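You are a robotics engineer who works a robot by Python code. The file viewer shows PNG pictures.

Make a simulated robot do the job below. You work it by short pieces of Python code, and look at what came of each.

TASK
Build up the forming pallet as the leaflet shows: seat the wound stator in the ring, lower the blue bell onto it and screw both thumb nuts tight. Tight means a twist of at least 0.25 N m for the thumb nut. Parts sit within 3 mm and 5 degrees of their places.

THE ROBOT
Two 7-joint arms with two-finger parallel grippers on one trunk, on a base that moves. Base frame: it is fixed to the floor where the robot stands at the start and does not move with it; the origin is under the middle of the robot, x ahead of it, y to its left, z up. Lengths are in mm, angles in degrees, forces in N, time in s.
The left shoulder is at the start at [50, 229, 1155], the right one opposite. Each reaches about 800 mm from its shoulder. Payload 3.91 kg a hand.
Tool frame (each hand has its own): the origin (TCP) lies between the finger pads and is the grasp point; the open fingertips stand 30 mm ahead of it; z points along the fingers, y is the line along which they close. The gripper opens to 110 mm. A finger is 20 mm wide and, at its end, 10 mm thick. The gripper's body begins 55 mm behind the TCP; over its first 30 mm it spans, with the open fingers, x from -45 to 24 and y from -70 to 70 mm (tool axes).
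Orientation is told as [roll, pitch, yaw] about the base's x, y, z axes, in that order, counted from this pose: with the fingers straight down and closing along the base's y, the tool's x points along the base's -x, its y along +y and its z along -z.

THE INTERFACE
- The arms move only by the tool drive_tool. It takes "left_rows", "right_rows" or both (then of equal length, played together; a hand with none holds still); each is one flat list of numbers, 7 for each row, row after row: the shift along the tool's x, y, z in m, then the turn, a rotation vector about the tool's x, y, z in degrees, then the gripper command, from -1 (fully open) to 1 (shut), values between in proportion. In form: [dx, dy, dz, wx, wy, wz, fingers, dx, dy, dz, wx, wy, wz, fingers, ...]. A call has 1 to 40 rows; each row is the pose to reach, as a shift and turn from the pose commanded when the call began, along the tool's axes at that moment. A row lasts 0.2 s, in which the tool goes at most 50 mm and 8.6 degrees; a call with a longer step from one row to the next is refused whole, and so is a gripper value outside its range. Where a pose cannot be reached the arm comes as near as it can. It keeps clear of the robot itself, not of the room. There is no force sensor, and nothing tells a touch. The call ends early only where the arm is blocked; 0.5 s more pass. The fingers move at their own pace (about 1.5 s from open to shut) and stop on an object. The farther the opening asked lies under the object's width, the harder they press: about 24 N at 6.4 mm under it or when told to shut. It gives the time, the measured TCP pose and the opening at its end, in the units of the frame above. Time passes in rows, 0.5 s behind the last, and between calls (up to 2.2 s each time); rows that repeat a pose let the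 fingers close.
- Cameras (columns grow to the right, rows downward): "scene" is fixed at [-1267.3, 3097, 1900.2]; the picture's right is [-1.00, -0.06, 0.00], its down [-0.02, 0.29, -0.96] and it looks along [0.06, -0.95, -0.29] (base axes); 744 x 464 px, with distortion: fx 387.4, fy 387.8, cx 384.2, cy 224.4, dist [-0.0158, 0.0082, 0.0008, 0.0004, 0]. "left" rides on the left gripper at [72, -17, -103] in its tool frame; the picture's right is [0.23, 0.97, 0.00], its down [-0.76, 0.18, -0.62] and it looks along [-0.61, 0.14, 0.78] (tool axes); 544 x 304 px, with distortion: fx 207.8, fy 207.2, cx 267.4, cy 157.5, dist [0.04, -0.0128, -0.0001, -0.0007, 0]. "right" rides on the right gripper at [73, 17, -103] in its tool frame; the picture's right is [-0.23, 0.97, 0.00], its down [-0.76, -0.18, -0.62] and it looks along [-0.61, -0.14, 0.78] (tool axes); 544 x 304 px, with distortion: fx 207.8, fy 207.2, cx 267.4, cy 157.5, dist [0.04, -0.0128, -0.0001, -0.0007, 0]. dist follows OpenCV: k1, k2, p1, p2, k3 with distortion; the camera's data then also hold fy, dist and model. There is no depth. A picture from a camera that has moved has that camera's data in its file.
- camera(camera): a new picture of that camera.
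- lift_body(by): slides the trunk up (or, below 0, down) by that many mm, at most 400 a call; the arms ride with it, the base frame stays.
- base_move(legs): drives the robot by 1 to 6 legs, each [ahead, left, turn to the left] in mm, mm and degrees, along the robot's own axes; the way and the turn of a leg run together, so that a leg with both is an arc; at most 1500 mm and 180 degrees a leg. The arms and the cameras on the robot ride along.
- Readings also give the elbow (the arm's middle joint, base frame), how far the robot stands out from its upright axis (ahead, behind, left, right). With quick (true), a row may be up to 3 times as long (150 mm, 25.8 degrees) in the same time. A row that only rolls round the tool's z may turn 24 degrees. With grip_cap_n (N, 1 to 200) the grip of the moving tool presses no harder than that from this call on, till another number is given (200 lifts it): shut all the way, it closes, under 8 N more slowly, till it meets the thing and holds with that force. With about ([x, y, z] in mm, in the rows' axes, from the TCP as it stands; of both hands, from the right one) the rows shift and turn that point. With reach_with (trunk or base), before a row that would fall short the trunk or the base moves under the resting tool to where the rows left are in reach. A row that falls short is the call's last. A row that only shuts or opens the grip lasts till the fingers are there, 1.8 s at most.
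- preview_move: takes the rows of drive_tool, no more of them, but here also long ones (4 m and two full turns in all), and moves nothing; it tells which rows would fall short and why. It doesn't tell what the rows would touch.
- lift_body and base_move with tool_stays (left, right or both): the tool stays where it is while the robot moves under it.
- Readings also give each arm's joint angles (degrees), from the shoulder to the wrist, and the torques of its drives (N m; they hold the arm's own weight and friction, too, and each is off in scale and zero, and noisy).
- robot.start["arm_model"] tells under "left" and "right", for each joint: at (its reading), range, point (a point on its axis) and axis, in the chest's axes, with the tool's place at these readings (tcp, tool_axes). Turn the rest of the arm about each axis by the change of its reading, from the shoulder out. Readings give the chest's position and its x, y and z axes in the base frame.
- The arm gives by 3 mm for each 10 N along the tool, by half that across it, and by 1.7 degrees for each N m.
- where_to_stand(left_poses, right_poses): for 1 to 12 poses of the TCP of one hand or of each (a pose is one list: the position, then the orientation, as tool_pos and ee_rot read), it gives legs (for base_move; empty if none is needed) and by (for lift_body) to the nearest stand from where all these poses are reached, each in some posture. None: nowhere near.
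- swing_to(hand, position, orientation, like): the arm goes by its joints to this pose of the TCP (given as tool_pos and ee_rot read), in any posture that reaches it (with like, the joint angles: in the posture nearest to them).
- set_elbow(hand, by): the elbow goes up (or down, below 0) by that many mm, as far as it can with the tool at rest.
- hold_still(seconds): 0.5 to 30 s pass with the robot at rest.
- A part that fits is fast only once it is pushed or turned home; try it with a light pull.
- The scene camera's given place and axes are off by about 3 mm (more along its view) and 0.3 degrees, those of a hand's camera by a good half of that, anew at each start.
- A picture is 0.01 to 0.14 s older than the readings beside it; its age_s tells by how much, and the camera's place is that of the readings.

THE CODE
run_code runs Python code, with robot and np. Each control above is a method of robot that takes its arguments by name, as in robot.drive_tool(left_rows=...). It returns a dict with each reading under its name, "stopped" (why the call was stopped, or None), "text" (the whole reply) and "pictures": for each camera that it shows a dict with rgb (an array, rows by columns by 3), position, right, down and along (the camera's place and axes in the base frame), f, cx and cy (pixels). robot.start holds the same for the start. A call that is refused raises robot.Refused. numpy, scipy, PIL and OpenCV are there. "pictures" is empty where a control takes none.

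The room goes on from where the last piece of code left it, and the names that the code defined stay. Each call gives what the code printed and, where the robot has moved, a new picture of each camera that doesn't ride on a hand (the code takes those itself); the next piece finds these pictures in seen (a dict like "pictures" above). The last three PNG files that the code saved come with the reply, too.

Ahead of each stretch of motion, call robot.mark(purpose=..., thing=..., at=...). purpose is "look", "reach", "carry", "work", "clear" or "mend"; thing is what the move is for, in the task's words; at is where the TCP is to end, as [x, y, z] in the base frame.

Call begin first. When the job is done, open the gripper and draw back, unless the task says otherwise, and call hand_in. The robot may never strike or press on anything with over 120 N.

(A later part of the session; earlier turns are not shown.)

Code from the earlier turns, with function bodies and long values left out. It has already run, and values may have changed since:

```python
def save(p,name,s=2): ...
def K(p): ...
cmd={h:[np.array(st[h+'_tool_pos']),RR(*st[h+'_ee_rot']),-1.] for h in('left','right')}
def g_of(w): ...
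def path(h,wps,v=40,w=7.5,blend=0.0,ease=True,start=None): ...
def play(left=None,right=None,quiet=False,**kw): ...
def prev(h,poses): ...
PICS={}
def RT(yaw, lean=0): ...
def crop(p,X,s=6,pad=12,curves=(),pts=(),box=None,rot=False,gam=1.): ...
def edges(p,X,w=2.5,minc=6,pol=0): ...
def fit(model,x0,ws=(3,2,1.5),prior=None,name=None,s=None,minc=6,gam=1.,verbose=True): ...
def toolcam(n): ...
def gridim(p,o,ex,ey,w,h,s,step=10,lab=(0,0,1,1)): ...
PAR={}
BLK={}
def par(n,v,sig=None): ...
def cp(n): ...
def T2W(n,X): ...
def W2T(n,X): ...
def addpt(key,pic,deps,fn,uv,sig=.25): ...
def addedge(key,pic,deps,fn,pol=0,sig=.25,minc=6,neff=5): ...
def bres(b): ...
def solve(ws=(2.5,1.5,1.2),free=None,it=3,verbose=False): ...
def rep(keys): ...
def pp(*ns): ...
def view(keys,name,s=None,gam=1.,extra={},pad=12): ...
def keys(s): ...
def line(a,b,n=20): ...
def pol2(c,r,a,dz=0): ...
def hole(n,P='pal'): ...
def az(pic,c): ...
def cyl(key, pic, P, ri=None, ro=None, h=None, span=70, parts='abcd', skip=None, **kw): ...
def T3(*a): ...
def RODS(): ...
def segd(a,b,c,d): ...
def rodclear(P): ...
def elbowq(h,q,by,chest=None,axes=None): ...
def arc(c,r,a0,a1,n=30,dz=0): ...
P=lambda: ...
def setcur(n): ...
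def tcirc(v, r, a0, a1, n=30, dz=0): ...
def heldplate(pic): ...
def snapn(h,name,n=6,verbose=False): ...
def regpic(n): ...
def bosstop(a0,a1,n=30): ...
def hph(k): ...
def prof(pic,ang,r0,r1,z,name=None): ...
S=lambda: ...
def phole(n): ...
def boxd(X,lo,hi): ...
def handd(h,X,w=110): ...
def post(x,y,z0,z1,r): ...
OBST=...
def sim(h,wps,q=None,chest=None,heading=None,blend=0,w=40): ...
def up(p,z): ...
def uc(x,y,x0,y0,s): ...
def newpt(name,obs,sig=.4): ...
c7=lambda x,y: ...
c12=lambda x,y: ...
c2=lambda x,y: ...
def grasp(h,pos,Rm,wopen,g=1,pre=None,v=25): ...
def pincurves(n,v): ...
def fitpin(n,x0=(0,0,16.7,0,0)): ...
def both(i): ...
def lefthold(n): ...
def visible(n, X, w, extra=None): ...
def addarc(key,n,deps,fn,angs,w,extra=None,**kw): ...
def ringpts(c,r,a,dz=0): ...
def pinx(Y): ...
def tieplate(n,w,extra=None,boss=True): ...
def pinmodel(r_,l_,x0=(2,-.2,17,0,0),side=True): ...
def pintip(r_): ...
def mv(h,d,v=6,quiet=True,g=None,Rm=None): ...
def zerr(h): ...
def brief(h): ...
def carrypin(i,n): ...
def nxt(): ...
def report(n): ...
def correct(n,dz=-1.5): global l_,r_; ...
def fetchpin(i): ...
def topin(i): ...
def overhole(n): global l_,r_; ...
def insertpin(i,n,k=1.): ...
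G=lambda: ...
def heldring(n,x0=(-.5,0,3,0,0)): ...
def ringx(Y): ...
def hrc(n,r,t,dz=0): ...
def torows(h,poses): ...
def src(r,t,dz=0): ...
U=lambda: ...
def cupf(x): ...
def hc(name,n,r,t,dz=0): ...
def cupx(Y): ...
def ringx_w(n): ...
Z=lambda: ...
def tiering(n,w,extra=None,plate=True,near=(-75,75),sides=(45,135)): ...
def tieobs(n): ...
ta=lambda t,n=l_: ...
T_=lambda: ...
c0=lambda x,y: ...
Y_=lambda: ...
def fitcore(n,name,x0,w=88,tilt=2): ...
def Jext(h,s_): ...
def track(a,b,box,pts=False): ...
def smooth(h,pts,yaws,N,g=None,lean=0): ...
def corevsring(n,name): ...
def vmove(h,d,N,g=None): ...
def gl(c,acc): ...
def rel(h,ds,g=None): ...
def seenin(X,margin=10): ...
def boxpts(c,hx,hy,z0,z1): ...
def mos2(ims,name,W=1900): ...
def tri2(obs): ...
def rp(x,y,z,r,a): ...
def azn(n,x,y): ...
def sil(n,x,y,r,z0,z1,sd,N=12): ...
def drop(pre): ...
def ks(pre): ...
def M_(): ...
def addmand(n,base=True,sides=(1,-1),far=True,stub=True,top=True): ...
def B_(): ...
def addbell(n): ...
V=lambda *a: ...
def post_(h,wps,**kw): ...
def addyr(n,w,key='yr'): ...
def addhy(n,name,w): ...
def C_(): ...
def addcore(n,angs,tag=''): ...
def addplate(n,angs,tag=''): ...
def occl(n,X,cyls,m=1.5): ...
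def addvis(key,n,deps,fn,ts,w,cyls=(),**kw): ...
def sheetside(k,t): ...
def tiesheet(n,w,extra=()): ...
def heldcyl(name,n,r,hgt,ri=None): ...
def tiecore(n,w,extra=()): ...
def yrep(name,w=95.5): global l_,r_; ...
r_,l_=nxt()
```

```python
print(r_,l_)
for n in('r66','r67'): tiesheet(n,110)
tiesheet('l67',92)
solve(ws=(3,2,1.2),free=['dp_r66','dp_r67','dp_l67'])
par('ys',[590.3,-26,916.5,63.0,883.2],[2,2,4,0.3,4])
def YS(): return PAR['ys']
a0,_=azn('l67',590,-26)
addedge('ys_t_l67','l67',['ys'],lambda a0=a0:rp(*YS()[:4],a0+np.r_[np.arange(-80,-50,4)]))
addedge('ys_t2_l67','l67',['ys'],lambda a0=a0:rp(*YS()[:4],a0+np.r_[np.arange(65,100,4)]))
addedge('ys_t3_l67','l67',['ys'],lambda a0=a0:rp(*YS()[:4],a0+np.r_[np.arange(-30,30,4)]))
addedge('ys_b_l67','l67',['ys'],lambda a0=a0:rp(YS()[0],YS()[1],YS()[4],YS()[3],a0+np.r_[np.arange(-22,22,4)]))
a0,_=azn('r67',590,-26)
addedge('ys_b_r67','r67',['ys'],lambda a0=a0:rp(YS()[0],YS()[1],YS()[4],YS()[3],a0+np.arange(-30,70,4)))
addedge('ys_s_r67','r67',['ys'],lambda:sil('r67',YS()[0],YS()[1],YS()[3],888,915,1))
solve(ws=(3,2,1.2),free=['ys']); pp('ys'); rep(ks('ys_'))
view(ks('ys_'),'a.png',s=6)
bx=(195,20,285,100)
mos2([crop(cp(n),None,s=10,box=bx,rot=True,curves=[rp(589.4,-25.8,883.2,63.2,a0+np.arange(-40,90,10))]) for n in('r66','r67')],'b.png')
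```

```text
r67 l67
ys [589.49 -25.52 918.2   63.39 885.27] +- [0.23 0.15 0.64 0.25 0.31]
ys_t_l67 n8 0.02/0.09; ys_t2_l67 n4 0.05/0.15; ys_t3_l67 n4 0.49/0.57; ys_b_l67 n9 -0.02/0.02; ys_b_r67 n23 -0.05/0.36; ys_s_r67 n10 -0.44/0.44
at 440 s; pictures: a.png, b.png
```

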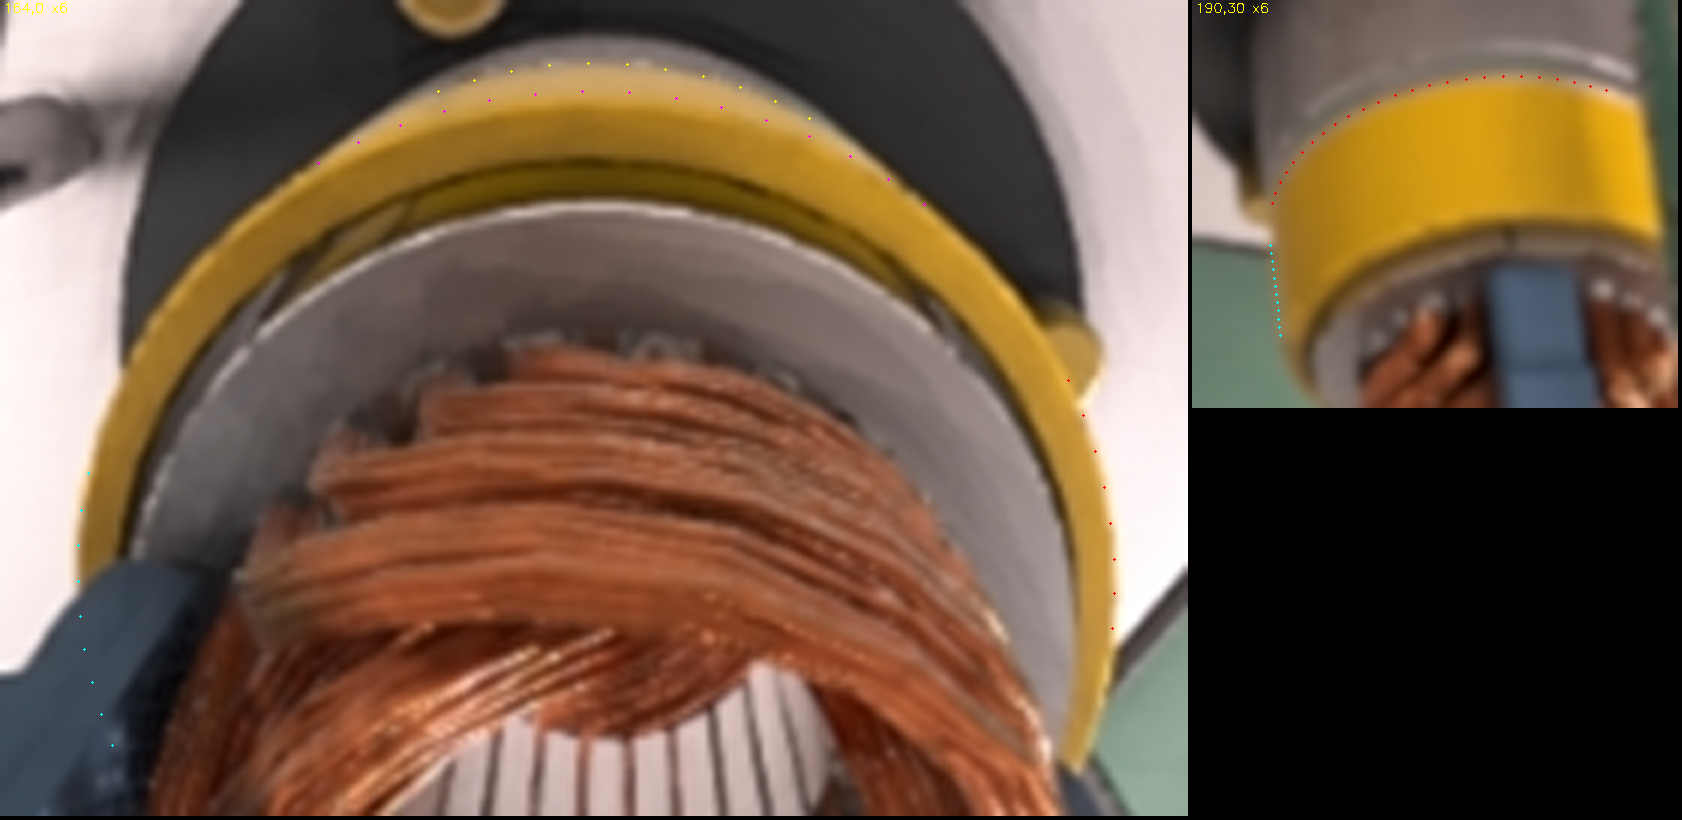

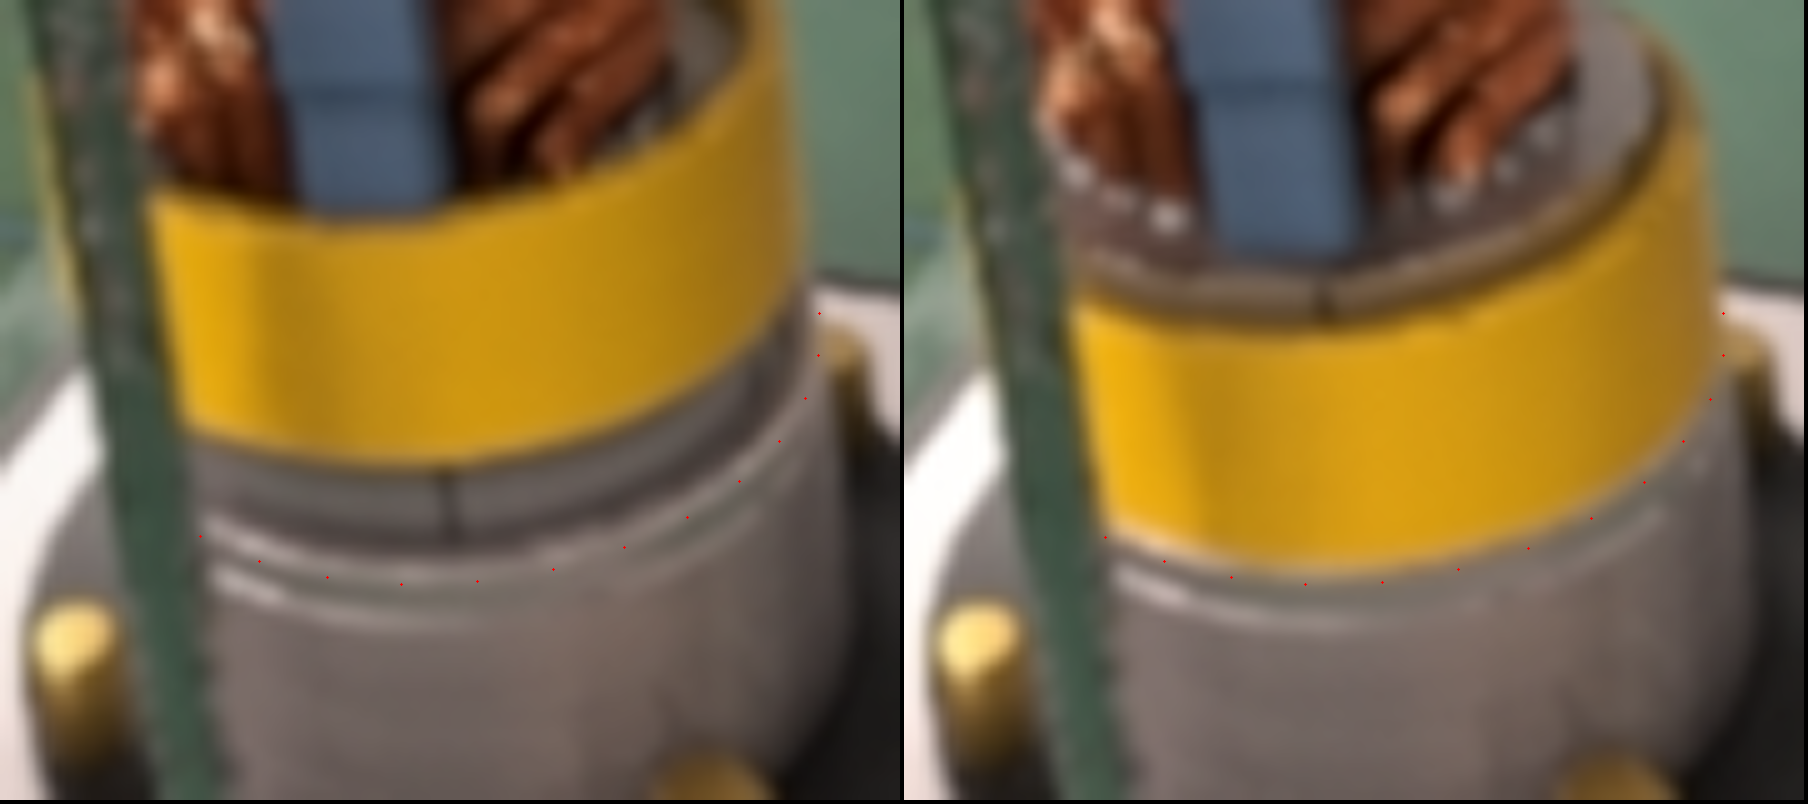

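```python
def pad(a,b):
    n=max(len(a),len(b)); return a+[a[-1]]*(n-len(a)),b+[b[-1]]*(n-len(b))
pa=cmd['left'][0].copy(); Ra=cmd['left'][1]
YB=-110
first=[(pa+V(0,0,2),Ra,g_of(97)),(pa+V(0,0,10),Ra,g_of(100))]
rowsL=first+path('left',[(V(pa[0],pa[1],1030),Ra,g_of(100)),(V(pa[0],pa[1],1110),Ra,g_of(80)),(V(640,170,1110),RT(-135,0),g_of(62)),(V(699,454.8,960),RT(YB,0),g_of(62)),(V(699,454.8,915),RT(YB,0),g_of(62))],v=42,blend=35,start=first[-1])
rowsR=path('right',[(V(932,-276,1030),RT(-180,0),g_of(40)),(V(932,-276,985),RT(-180,0),g_of(40))],v=22,w=5,blend=30)
print(len(rowsL),len(rowsR))
for q in rowsL[:12]: print(q[0].round(),round(np.hypot(q[0][0]-582,q[0][1]-72)),round((1-q[2])*55))
prev('left',rowsL);prev('right',rowsR)
OBST['stack']=(line(V(590,-26,830),V(590,-26,940),12),46)
_=sim('left',[(q[0],q[1],None) for q in rowsL[4:]]);_=sim('right',[(q[0],q[1],None) for q in rowsR])
```

```text
20 16
[591. -26. 964.] 98 97
[591. -26. 972.] 98 100
[591. -26. 993.] 98 100
[ 591.  -26. 1035.] 98 99
[ 591.  -26. 1077.] 98 88
[ 594.  -12. 1104.] 85 79
[ 603.   23. 1110.] 53 75
[ 613.   64. 1110.] 32 72
[ 624.  104. 1110.] 53 68
[ 634.  145. 1110.] 89 64
[ 643.  184. 1101.] 127 62
[ 650.  220. 1083.] 163 62
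every row is in reach
every row is in reach
[699. 455. 915.] [   0.    0. -110.] q [  88.   71. -107.   88.   90.  -71.  -98.] err 0 elbow [ 418.  493. 1204.] hand {'rodL': 18, 'rodR': 18, 'stack': -26} arm {}
[ 932. -276.  985.] [   0.    0. -180.] q [  99.   28. -123.   50.  -64.   74.   21.] err 0 elbow [ 655. -365. 1250.] hand {'mand': -9} arm {}
at 440 s; pictures: scene
```

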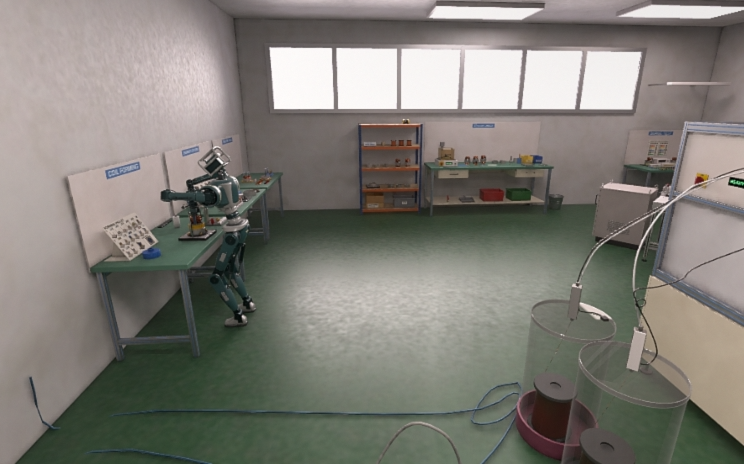

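```python
OBST.pop('stack');OBST.pop('mand')
robot.mark(purpose='reach',thing='white mandrel',at=[932,-276,940])
a_,b_=pad(rowsL,rowsR)
play(left=a_,right=b_)
r_,l_=nxt()
def mandvis(n,w):
    a0,_=azn(n,*M_()[:2]); cy=[(M_()[0],M_()[1],M_()[5],M_()[2]+1,M_()[4])]
    addvis(f'md_f{n}',n,['md'],lambda a:rp(M_()[0],M_()[1],M_()[2],M_()[3],a),a0+np.arange(70,291,6),w,cy)
    addvis(f'md_b{n}',n,['md'],lambda a:rp(M_()[0],M_()[1],M_()[6],M_()[3],a),a0+np.arange(-60,61,6),w)
    addvis(f'md_n{n}',n,['md'],lambda a:rp(M_()[0],M_()[1],M_()[4]-1,M_()[5]-0.5,a),a0+np.arange(90,271,15),w)
    addvis(f'md_r{n}',n,['md'],lambda a:rp(M_()[0],M_()[1],M_()[2],M_()[5]-0.5,a),a0+np.arange(-60,61,15),w)
mandvis(r_,40)
solve(ws=(5,3,1.5),free=['dp_'+r_]); print(PAR['dp_'+r_].round(2),cp(r_)['tcp'].round(1)); rep([k for k in BLK if k.endswith(r_)])
def bellvis(n,w):
    a0,_=azn(n,*B_()[:2]); cy=[(B_()[0],B_()[1],B_()[5],B_()[2]+1,B_()[4])]
    addvis(f'bl_f{n}',n,['bl'],lambda a:rp(B_()[0],B_()[1],B_()[2],B_()[3],a),a0+np.arange(50,311,5),w,cy)
    addvis(f'bl_h{n}',n,['bl'],lambda a:rp(B_()[0],B_()[1],B_()[4],B_()[6],a),np.arange(0,360,15),w)
    addvis(f'bl_b{n}',n,['bl'],lambda a:rp(B_()[0],B_()[1],B_()[7],B_()[3],a),a0+np.arange(-20,21,4),w)
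bellvis(l_,62)
solve(ws=(5,3,1.5),free=['dp_'+l_]); print(PAR['dp_'+l_].round(2),cp(l_)['tcp'].round(1)); rep([k for k in BLK if k.endswith(l_)])
view([k for k in BLK if k.endswith(r_) or k.endswith(l_)],'a.png',s=5)
save(PICS[r_],'b.png',3)
```

```text
t 444.7 stopped None
left [698.3, 456.8, 914.3] [0.2, 0.1, -109.9] w 61.9 err [-0.7  2.  -0.7] q [86.8, 71.0, -106.3, 87.3, 89.8, -70.5, -98.4] tq [8.77, 0.78, 5.98, -0.57, -0.05, -0.03, 0.03] elbow [414.6, 493.0, 1200.6]
right [930.2, -275.9, 983.5] [-0.3, -0.3, -179.8] w 40.3 err [-1.8  0.1 -1.5] q [98.3, 28.4, -121.3, 50.0, -65.8, 74.7, 21.0] tq [20.32, -0.66, 3.97, -3.14, 0.03, -0.12, -0.08] elbow [655.6, -366.1, 1248.8]
[ 930.2 -276.9  984. ] [  -0.3   -0.3 -179.8]
[ 2.57 -1.04 -0.6  -0.07 -0.22 -0.  ] [ 932.8 -278.8  983.9]
md_fr68#0_r68 n16 -0.04/0.08; md_fr68#1_r68 n7 -0.00/0.11; md_fr68#2_r68 n5 -0.11/0.11; md_br68#0_r68 n21 -0.09/0.10; md_nr68#0_r68 n11 0.39/0.53; md_rr68#0_r68 n9 -0.10/0.14
[-1.46 -0.81  1.47 -0.02  0.02  0.02] [698.  457.1 914.7]
bl_fl68#0_l68 n10 0.03/0.06; bl_fl68#1_l68 n17 -0.23/0.23; bl_fl68#2_l68 n12 0.17/0.22; bl_hl68#0_l68 n24 0.39/0.39; bl_bl68#0_l68 n11 -0.26/0.26
at 445 s; pictures: scene, a.png, b.png
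```

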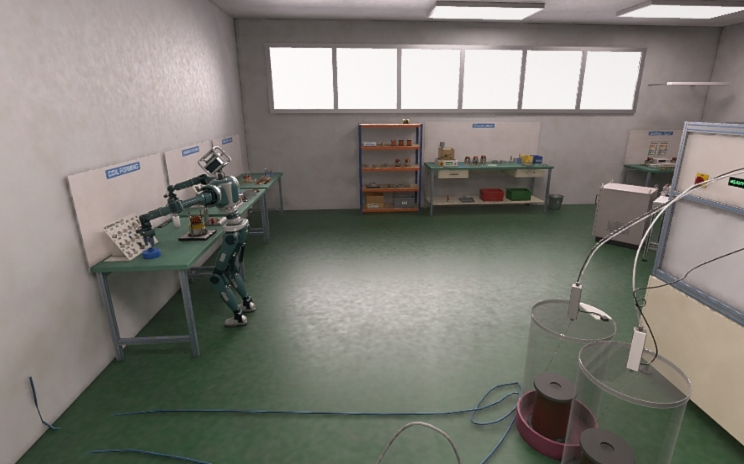

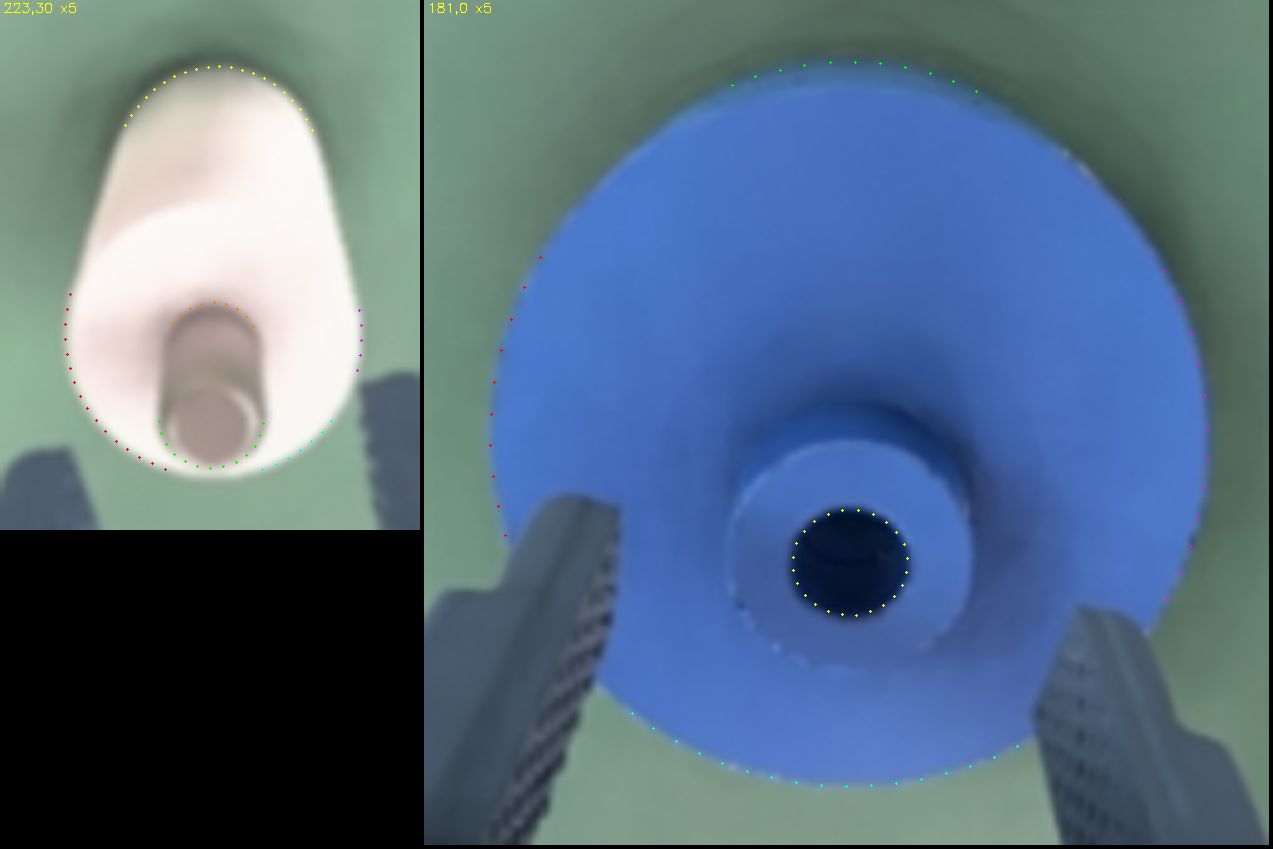

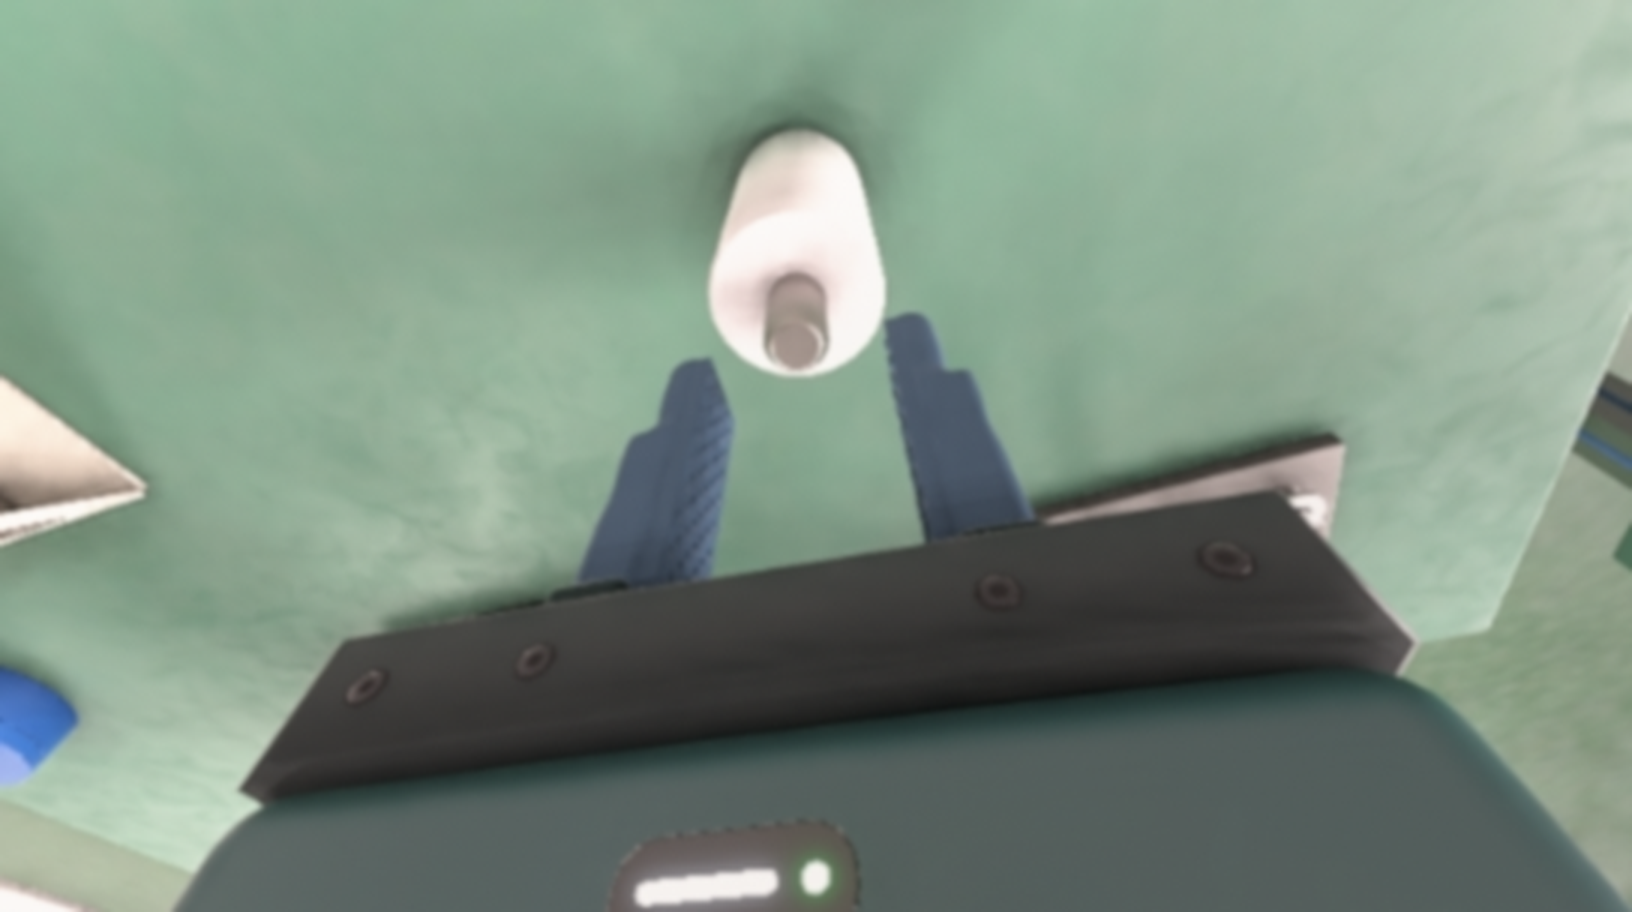

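```python
dR=[(-0.3,1,-6,g_of(36)),(-0.7,2.1,-18,g_of(32)),(-0.8,2.3,-30,g_of(30)),(-0.8,2.3,-40,g_of(28)),(-0.8,2.3,-44,g_of(24))]+[(-0.8,2.3,-44,1)]*4
dL=[(0.3,-0.6,-5,g_of(60)),(0.7,-1.3,-15,g_of(56)),(0.8,-1.5,-25,g_of(54)),(0.8,-1.5,-33,g_of(52)),(0.8,-1.5,-36.5,g_of(48))]+[(0.8,-1.5,-36.5,1)]*4
play(left=rel('left',dL),right=rel('right',dR))
r_,l_=nxt()
mos2([crop(cp(r_),None,s=3,box=(120,0,420,230)),crop(cp(l_),None,s=3,box=(120,0,420,230))],'a.png')
```

```text
t 447.1 stopped None
left [697.9, 454.6, 878.9] [0.2, 0.0, -109.9] w 39.7 err [-1.9  1.3  0.4] q [82.2, 68.7, -106.9, 84.8, 89.3, -65.6, -98.4] tq [8.91, 1.32, 5.55, -1.0, 0.01, -0.04, -0.03] elbow [426.9, 489.5, 1194.1]
right [930.0, -274.2, 938.9] [-0.1, -0.4, -179.7] w 17.7 err [-1.2 -0.5 -2.1] q [93.4, 27.1, -121.3, 47.8, -66.6, 71.0, 20.7] tq [19.91, 0.04, 3.8, -3.26, 0.05, -0.09, -0.09] elbow [657.7, -358.4, 1220.2]
[ 930.7 -274.5  938.9] [-9.0000e-02 -3.5000e-01 -1.7972e+02]
at 447 s; pictures: scene, a.png
```

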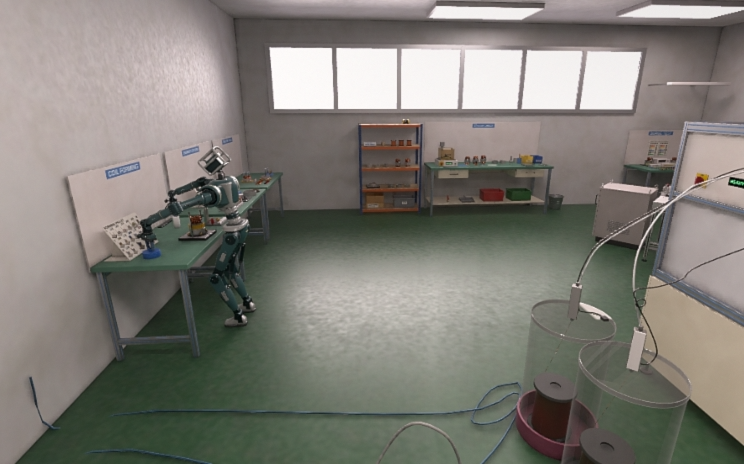

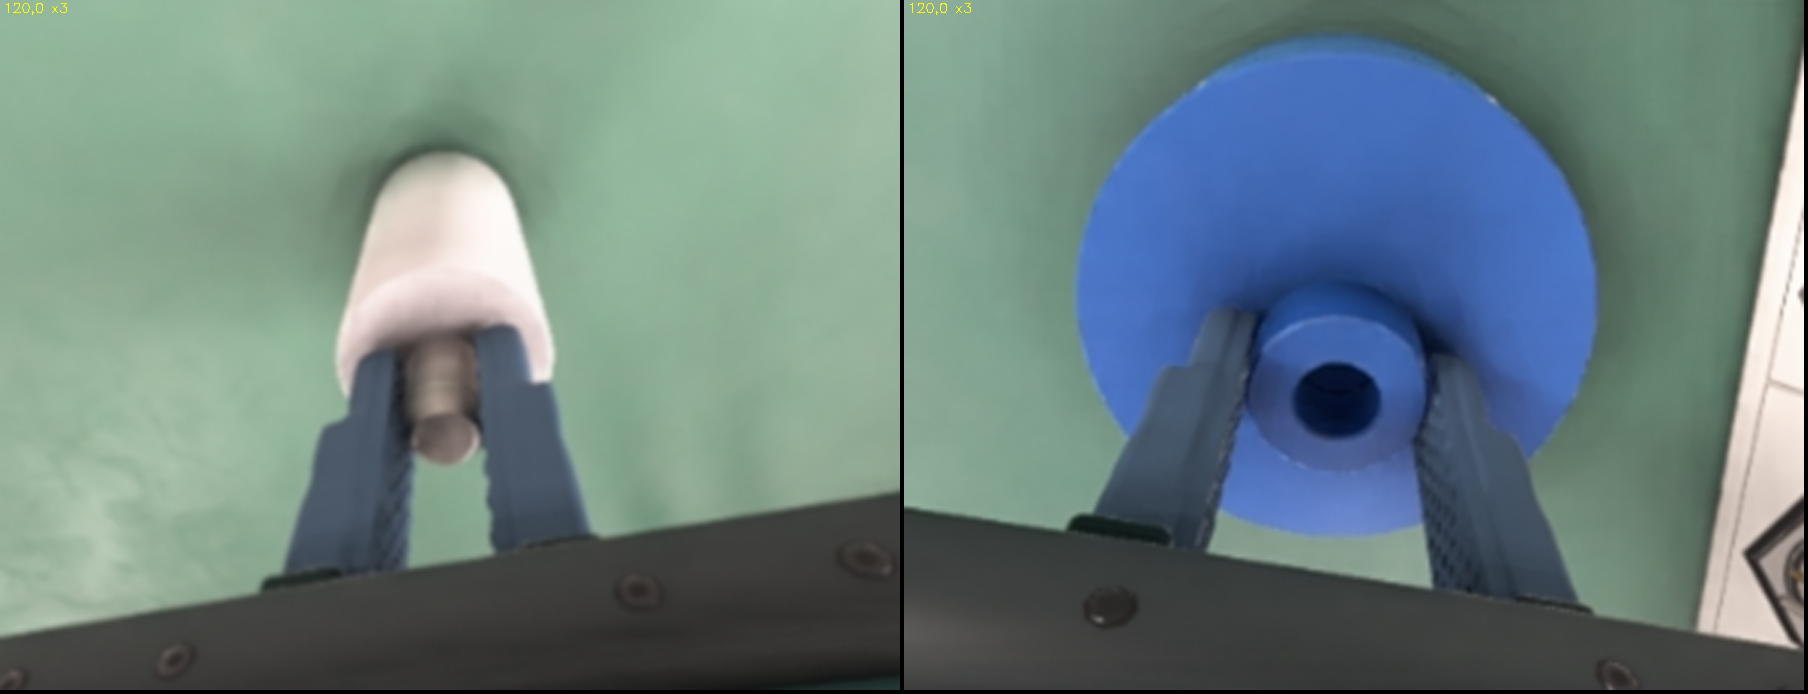

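```python
robot.mark(purpose='carry',thing='white mandrel',at=[590,-26,1010])
pr=cmd['right'][0].copy();pl_=cmd['left'][0].copy()
rowsR=rel('right',[(0,0,3),(0,0,11)]); rowsL=rel('left',[(0,0,3),(0,0,11)])
rowsR+=path('right',[(V(pr[0]-5,pr[1]+8,990),RT(-180,0),1),(V(740,-45,1137),RT(-180,0),1),(V(591,-26.3,1137),RT(-180,0),1)],v=30,blend=60,start=rowsR[-1])
rowsL+=path('left',[(V(pl_[0]-2,pl_[1]-5,925),RT(YB,0),1),(V(665,290,1075),RT(YB,0),1)],v=18,blend=40,start=rowsL[-1])
print(len(rowsR),len(rowsL)); prev('right',rowsR)
_=sim('right',[(q[0],q[1],None) for q in rowsR])
a_,b_=pad(rowsL,rowsR)
play(left=a_,right=b_)
r_,l_=nxt()
mos2([crop(cp(r_),None,s=3,box=(0,0,544,230)),crop(cp(l_),None,s=3,box=(0,0,544,230))],'a.png')
```

```text
21 18
every row is in reach
[ 591.  -26. 1137.] [   0.    0. -180.] q [ 133.   18. -107.  119.  -54.   71.   94.] err 0 elbow [ 596. -314. 1415.] hand {} arm {}
t 451.7 stopped None
left [665.0, 290.8, 1073.3] [0.1, 0.0, -109.9] w 39.7 err [ 0.   0.8 -1.7] q [104.2, 66.7, -96.8, 116.0, 97.7, -93.1, -65.8] tq [10.35, -2.09, 7.79, -1.62, -0.02, 0.04, -0.06] elbow [434.4, 486.0, 1248.8]
right [590.6, -25.9, 1139.1] [-0.1, -0.4, -179.7] w 17.7 err [-0.4  0.4  2.1] q [134.6, 17.3, -108.1, 118.9, -51.8, 69.7, 92.4] tq [12.06, 2.3, 5.04, -5.79, 0.05, 0.0, -0.13] elbow [590.7, -315.6, 1418.9]
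[ 590.4  -26.  1138.7] [-1.3000e-01 -3.6000e-01 -1.7979e+02]
at 452 s; pictures: scene, a.png
```

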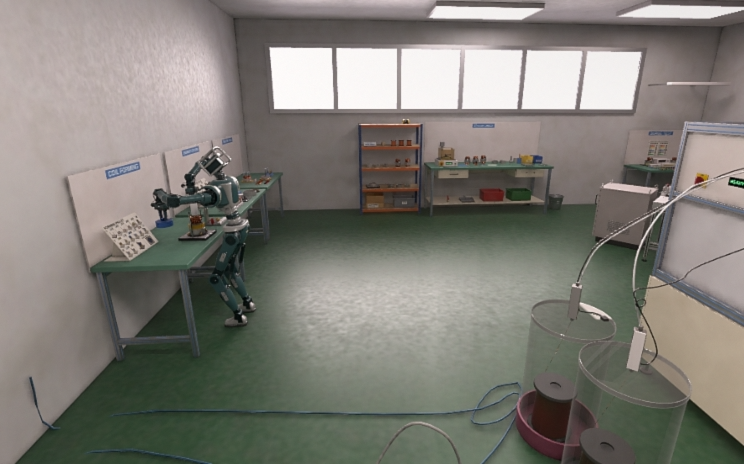

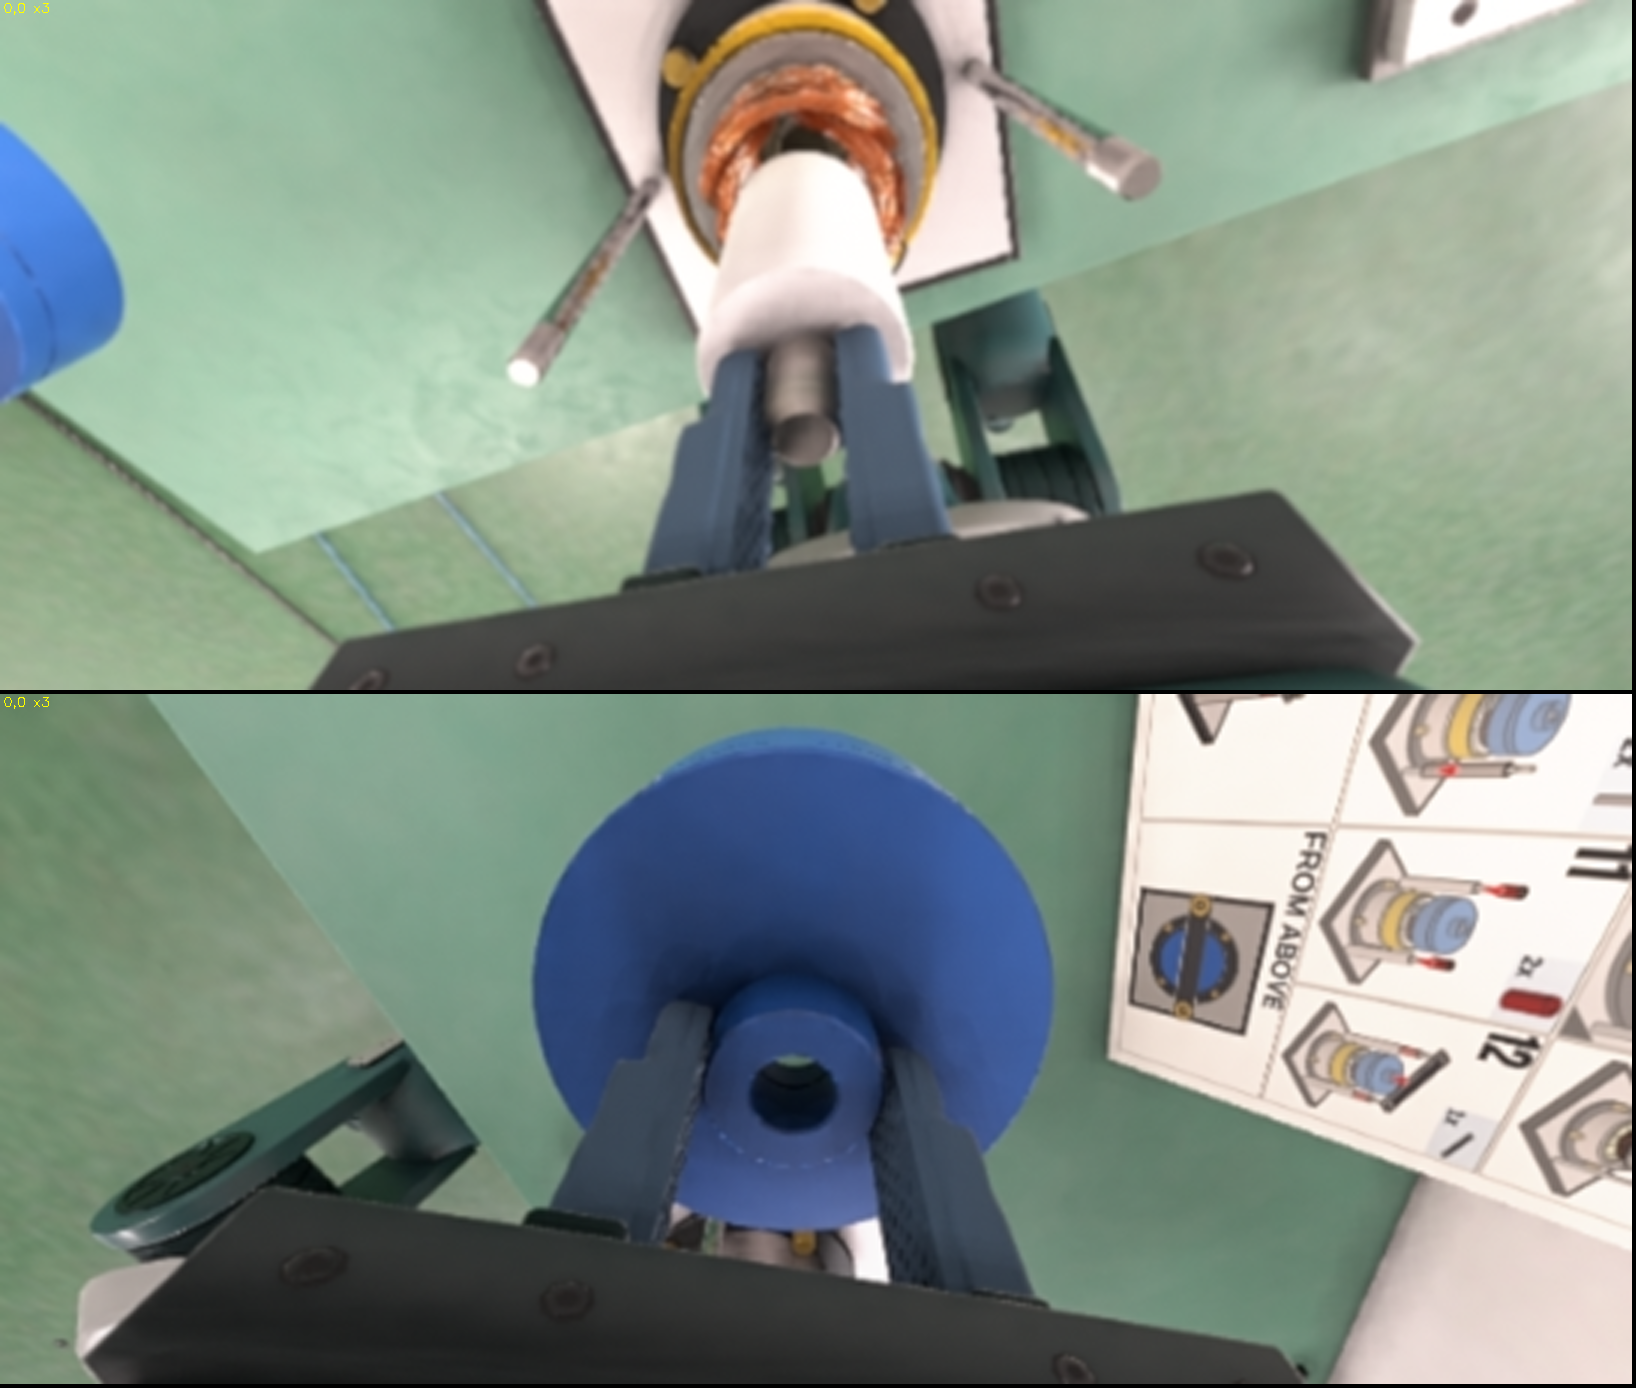

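```python
def hsil(name,n,r,d0,d1,sd,N=10):
    # silhouette of a held cylinder
    c0_=hc(name,n,0,np.array([0.]),d0)[0];c1_=hc(name,n,0,np.array([0.]),d1)[0];ax=(c1_-c0_)/np.linalg.norm(c1_-c0_)
    o=np.array(cp(n)['position'],float)-c0_; o=o-ax*(o@ax); D=np.linalg.norm(o); e=o/D; f_=np.cross(ax,e)
    t=np.arccos(min(1,r/D)); off=r*(np.cos(t)*e+sd*np.sin(t)*f_)
    return c0_+off+np.linspace(0,1,N)[:,None]*(c1_-c0_)
def addhm(n,name):
    addedge(f'{name}_b_{n}',n,[name],lambda:hc(name,n,27.15,np.arange(-75,56,8.),104))
    for sd in(1,-1): addedge(f'{name}_s{sd}_{n}',n,[name],lambda sd=sd:hsil(name,n,27.15,3,95,sd))
    addedge(f'{name}_t_{n}',n,[name],lambda:hc(name,n,27.0,np.arange(-60,41,8.),0))
par('hm',[0,0,34,0,0],[3,3,3,1.5,1.5])
addhm('r69','hm'); solve(ws=(4,2,1.2),free=['hm']); pp('hm'); rep(ks('hm_'))
par('hm2',PAR['hm'].copy(),[1,1,1,1,1]); addhm('r70','hm2'); solve(ws=(2,1.2),free=['hm2']); pp('hm2'); rep(ks('hm2_'))
e_=[heldcyl('hm2','r70',27.2,104)]
tiesheet('r70',18,e_);tiecore('r70',18,e_)
solve(ws=(3,2,1.2),free=['dp_r70'])
for nm in('hm','hm2'): print(hc(nm,'r70',0,np.array([0.]))[0].round(1),hc(nm,'r70',0,np.array([0.]),104)[0].round(1))
print(C_().round(1),PAR['dp_r70'].round(2),cmd['right'][0])
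view([k for k in BLK if k.endswith('_r70') or k.endswith('_r69')],'a.png',s=5)
```

```text
hm [-0.37 -0.13 30.26 -0.19  0.63] +- [0.2  0.11 0.66 0.11 0.1 ]
hm_b_r69 n16 0.02/0.09; hm_s1_r69 n10 -0.04/0.04; hm_s-1_r69 n10 -0.07/0.07; hm_t_r69 n7 -0.04/0.19
hm2 [-0.4  -0.15 30.32 -0.2   0.88] +- [0.19 0.11 0.57 0.11 0.1 ]
hm2_b_r70 n16 -0.01/0.14; hm2_s1_r70 n10 -0.02/0.13; hm2_s-1_r70 n9 0.06/0.07; hm2_t_r70 n8 0.02/0.18
[ 590.2  -25.9 1106.6] [ 590.7  -26.1 1002.6]
[ 590.2  -25.9 1106.5] [ 591.1  -26.1 1002.5]
[590.5 -26.3 928.   55.7] [ 0.6   0.02 -1.51 -0.09  0.04 -0.01] [ 591.   -26.3 1137. ]
at 452 s; pictures: a.png
```

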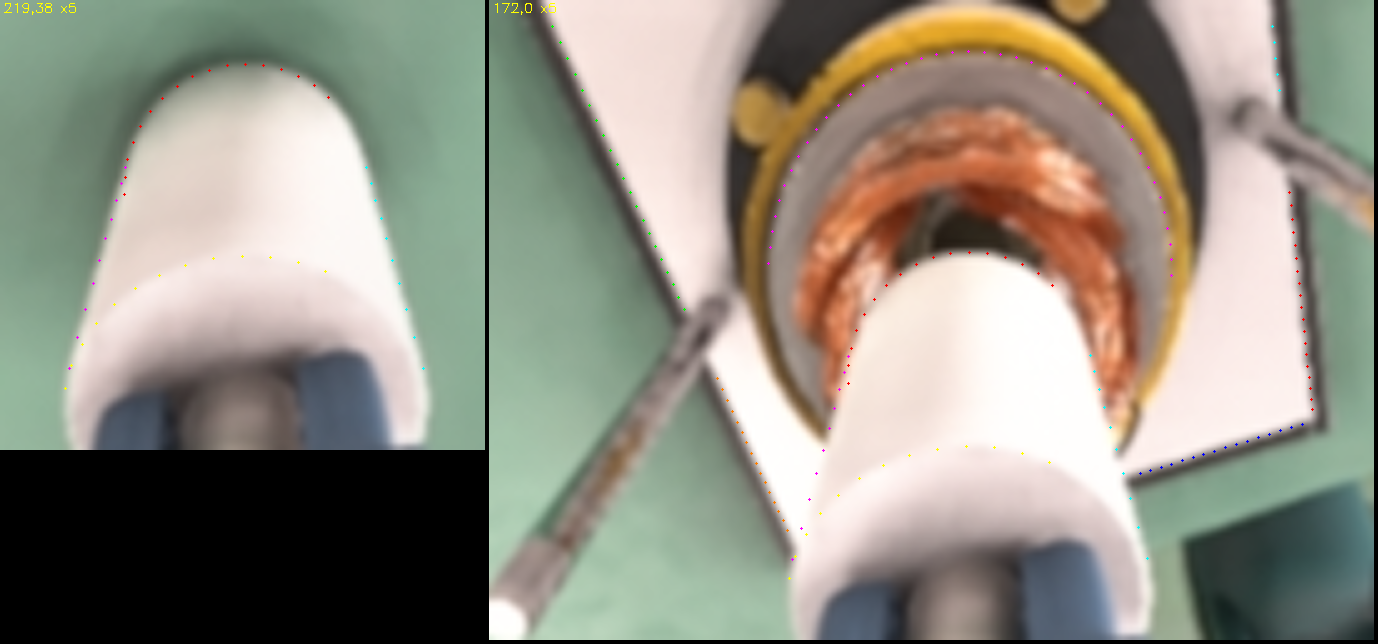

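```python
play(right=rel('right',[(-0.3,-0.1,-3),(-0.3,-0.1,-8),(-0.3,-0.1,-13),(-0.3,-0.1,-17),(-0.3,-0.1,-21),(-0.3,-0.1,-25)]))
def mrep():
    global r_,l_
    r_,l_=nxt()
    par('hm3',PAR['hm2'].copy(),[1,1,1,1,1]); drop('hm3')
    for sd in(1,-1): addedge(f'hm3_s{sd}_{r_}',r_,['hm3'],lambda sd=sd,n=r_:hsil('hm3',n,27.15,3,50,sd))
    addedge(f'hm3_t_{r_}',r_,['hm3'],lambda n=r_:hc('hm3',n,27.0,np.arange(-60,41,8.),0))
    solve(ws=(2,1.2),free=['hm3']); pp('hm3')
    e_=[heldcyl('hm2',r_,27.2,104)]
    tiesheet(r_,18,e_);tiecore(r_,18,e_)
    solve(ws=(3,2,1.2),free=['dp_'+r_])
    print(cp(r_)['tcp'].round(1),hc('hm2',r_,0,np.array([0.]))[0].round(1),hc('hm2',r_,0,np.array([0.]),104)[0].round(1))
    mos2([crop(cp(r_),None,s=4,box=(150,0,400,190))],'a.png')
mrep()
```

```text
t 454.0 stopped None
right [590.7, -28.2, 1112.1] [-0.1, -0.4, -179.7] w 17.7 err [ 0.  -1.8  0.1] q [132.6, 16.3, -110.5, 120.8, -55.2, 66.2, 94.2] tq [13.33, 1.94, 5.53, -4.99, 0.18, -0.02, -0.06] elbow [597.6, -306.7, 1412.0]
[ 590.9  -27.6 1113. ] [  -0.18   -0.38 -179.75]
hm3 [-7.100e-01  4.000e-02  3.134e+01  2.000e-02  9.800e-01] +- [0.2  0.11 0.72 0.23 0.45]
[ 590.9  -27.3 1111.3] [ 590.3  -27.  1080.9] [591.1 -27.2 976.9]
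at 454 s; pictures: scene, a.png
```

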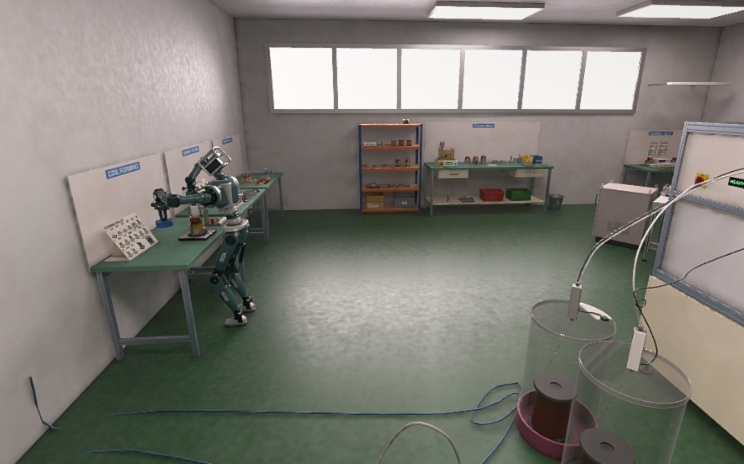

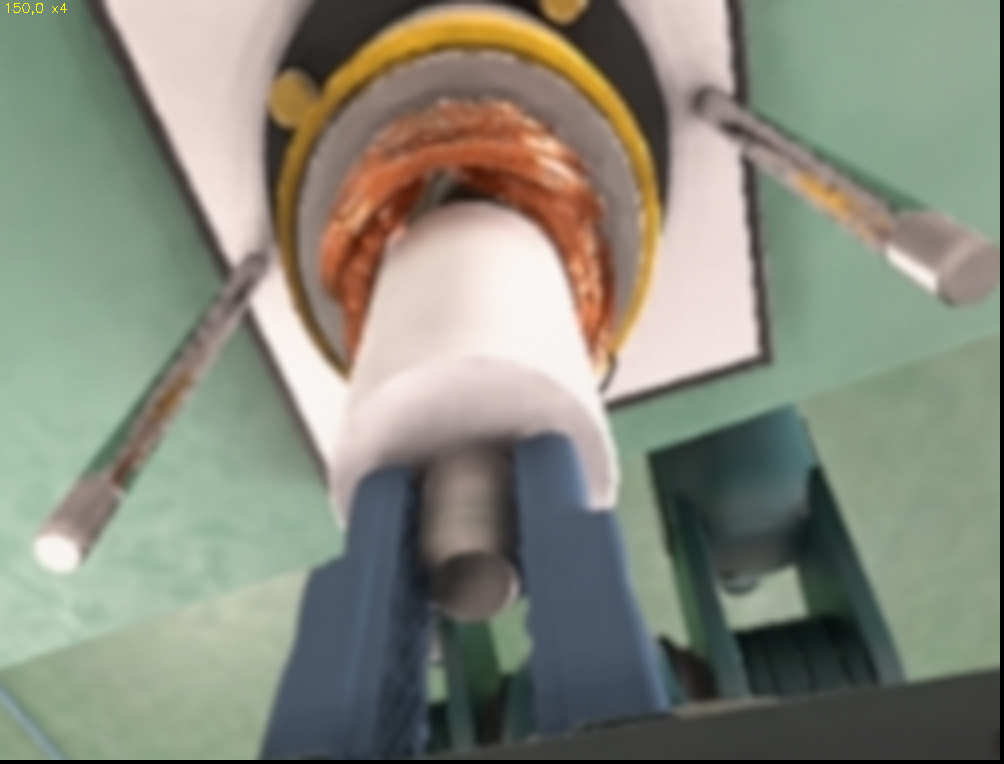

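```python
play(right=rel('right',[(-0.3,0.5,-3),(-0.4,0.6,-7),(-0.4,0.6,-11)]),quiet=True); print(zerr('right'))
assert zerr('right')<2.5
play(right=rel('right',[(0,0,-7),(0,0,-17),(0,0,-26),(0,0,-32),(0,0,-37),(0,0,-41),(0,0,-45)]))
mrep()
```

```text
1.5
t 456.8 stopped None
right [589.6, -26.6, 1057.0] [-0.1, -0.4, -179.7] w 17.7 err [-0.7 -0.8  1. ] q [128.0, 12.7, -116.1, 123.1, -63.2, 58.7, 98.8] tq [12.96, 1.66, 5.08, -3.91, 0.08, -0.07, -0.07] elbow [612.9, -289.7, 1396.9]
[ 590.   -26.2 1057.2] [-1.0000e-01 -3.7000e-01 -1.7976e+02]
hm3 [-0.39 -0.2  30.51 -0.28  1.04] +- [0.19 0.11 0.71 0.23 0.43]
[ 589.8  -25.9 1056.1] [ 589.2  -25.7 1025.7] [590.  -26.  921.7]
at 457 s; pictures: scene, a.png
```

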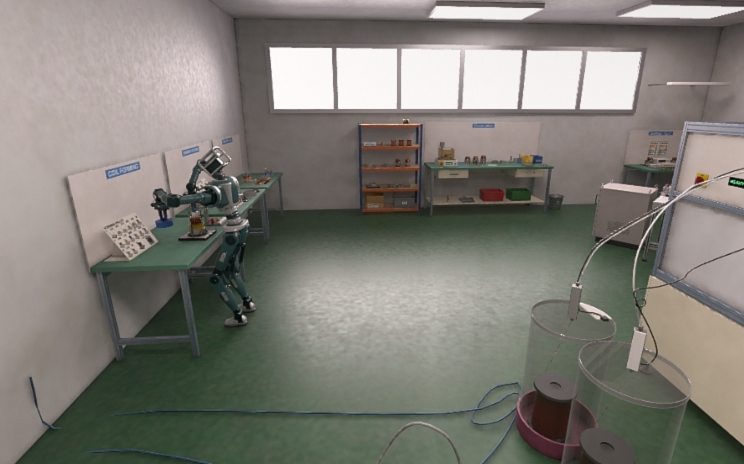

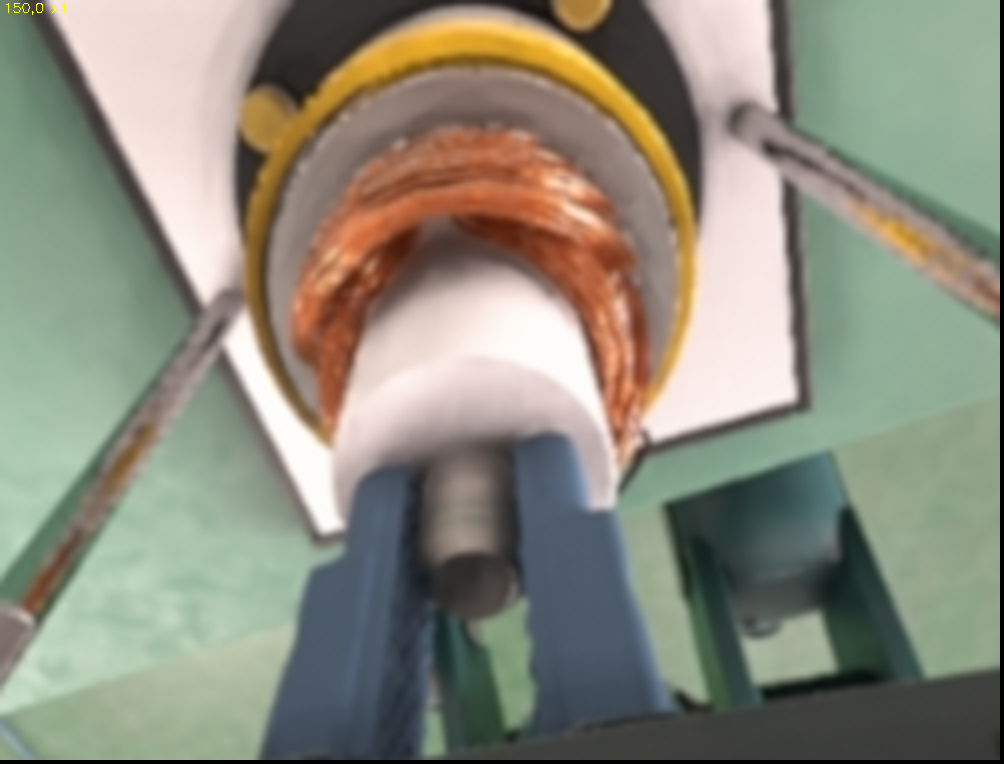

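```python
play(right=rel('right',[(0.4,0,-6),(0.5,0,-16),(0.5,0,-27),(0.5,0,-35),(0.5,0,-40),(0.5,0,-44),(0.5,0,-47),(0.5,0,-50)]))
mrep()
```

```text
t 458.6 stopped None
right [589.9, -25.0, 1013.0] [0.1, -0.3, -180.0] w 17.7 err [-0.9  0.8  7. ] q [123.7, 9.1, -121.1, 123.0, -70.0, 53.5, 102.6] tq [7.82, -0.24, 1.79, -3.06, -0.61, -0.63, -0.07] elbow [625.8, -269.7, 1376.7]
[ 589.9  -24.9 1012.7] [ 5.0000e-02 -3.1000e-01 -1.7991e+02]
hm3 [-0.39  0.12 31.16  0.08  0.11] +- [0.19 0.12 0.71 0.28 0.49]
[ 590.1  -25.  1012.5] [589.5 -24.9 982.1] [590.5 -25.6 878.1]
at 459 s; pictures: scene, a.png
```

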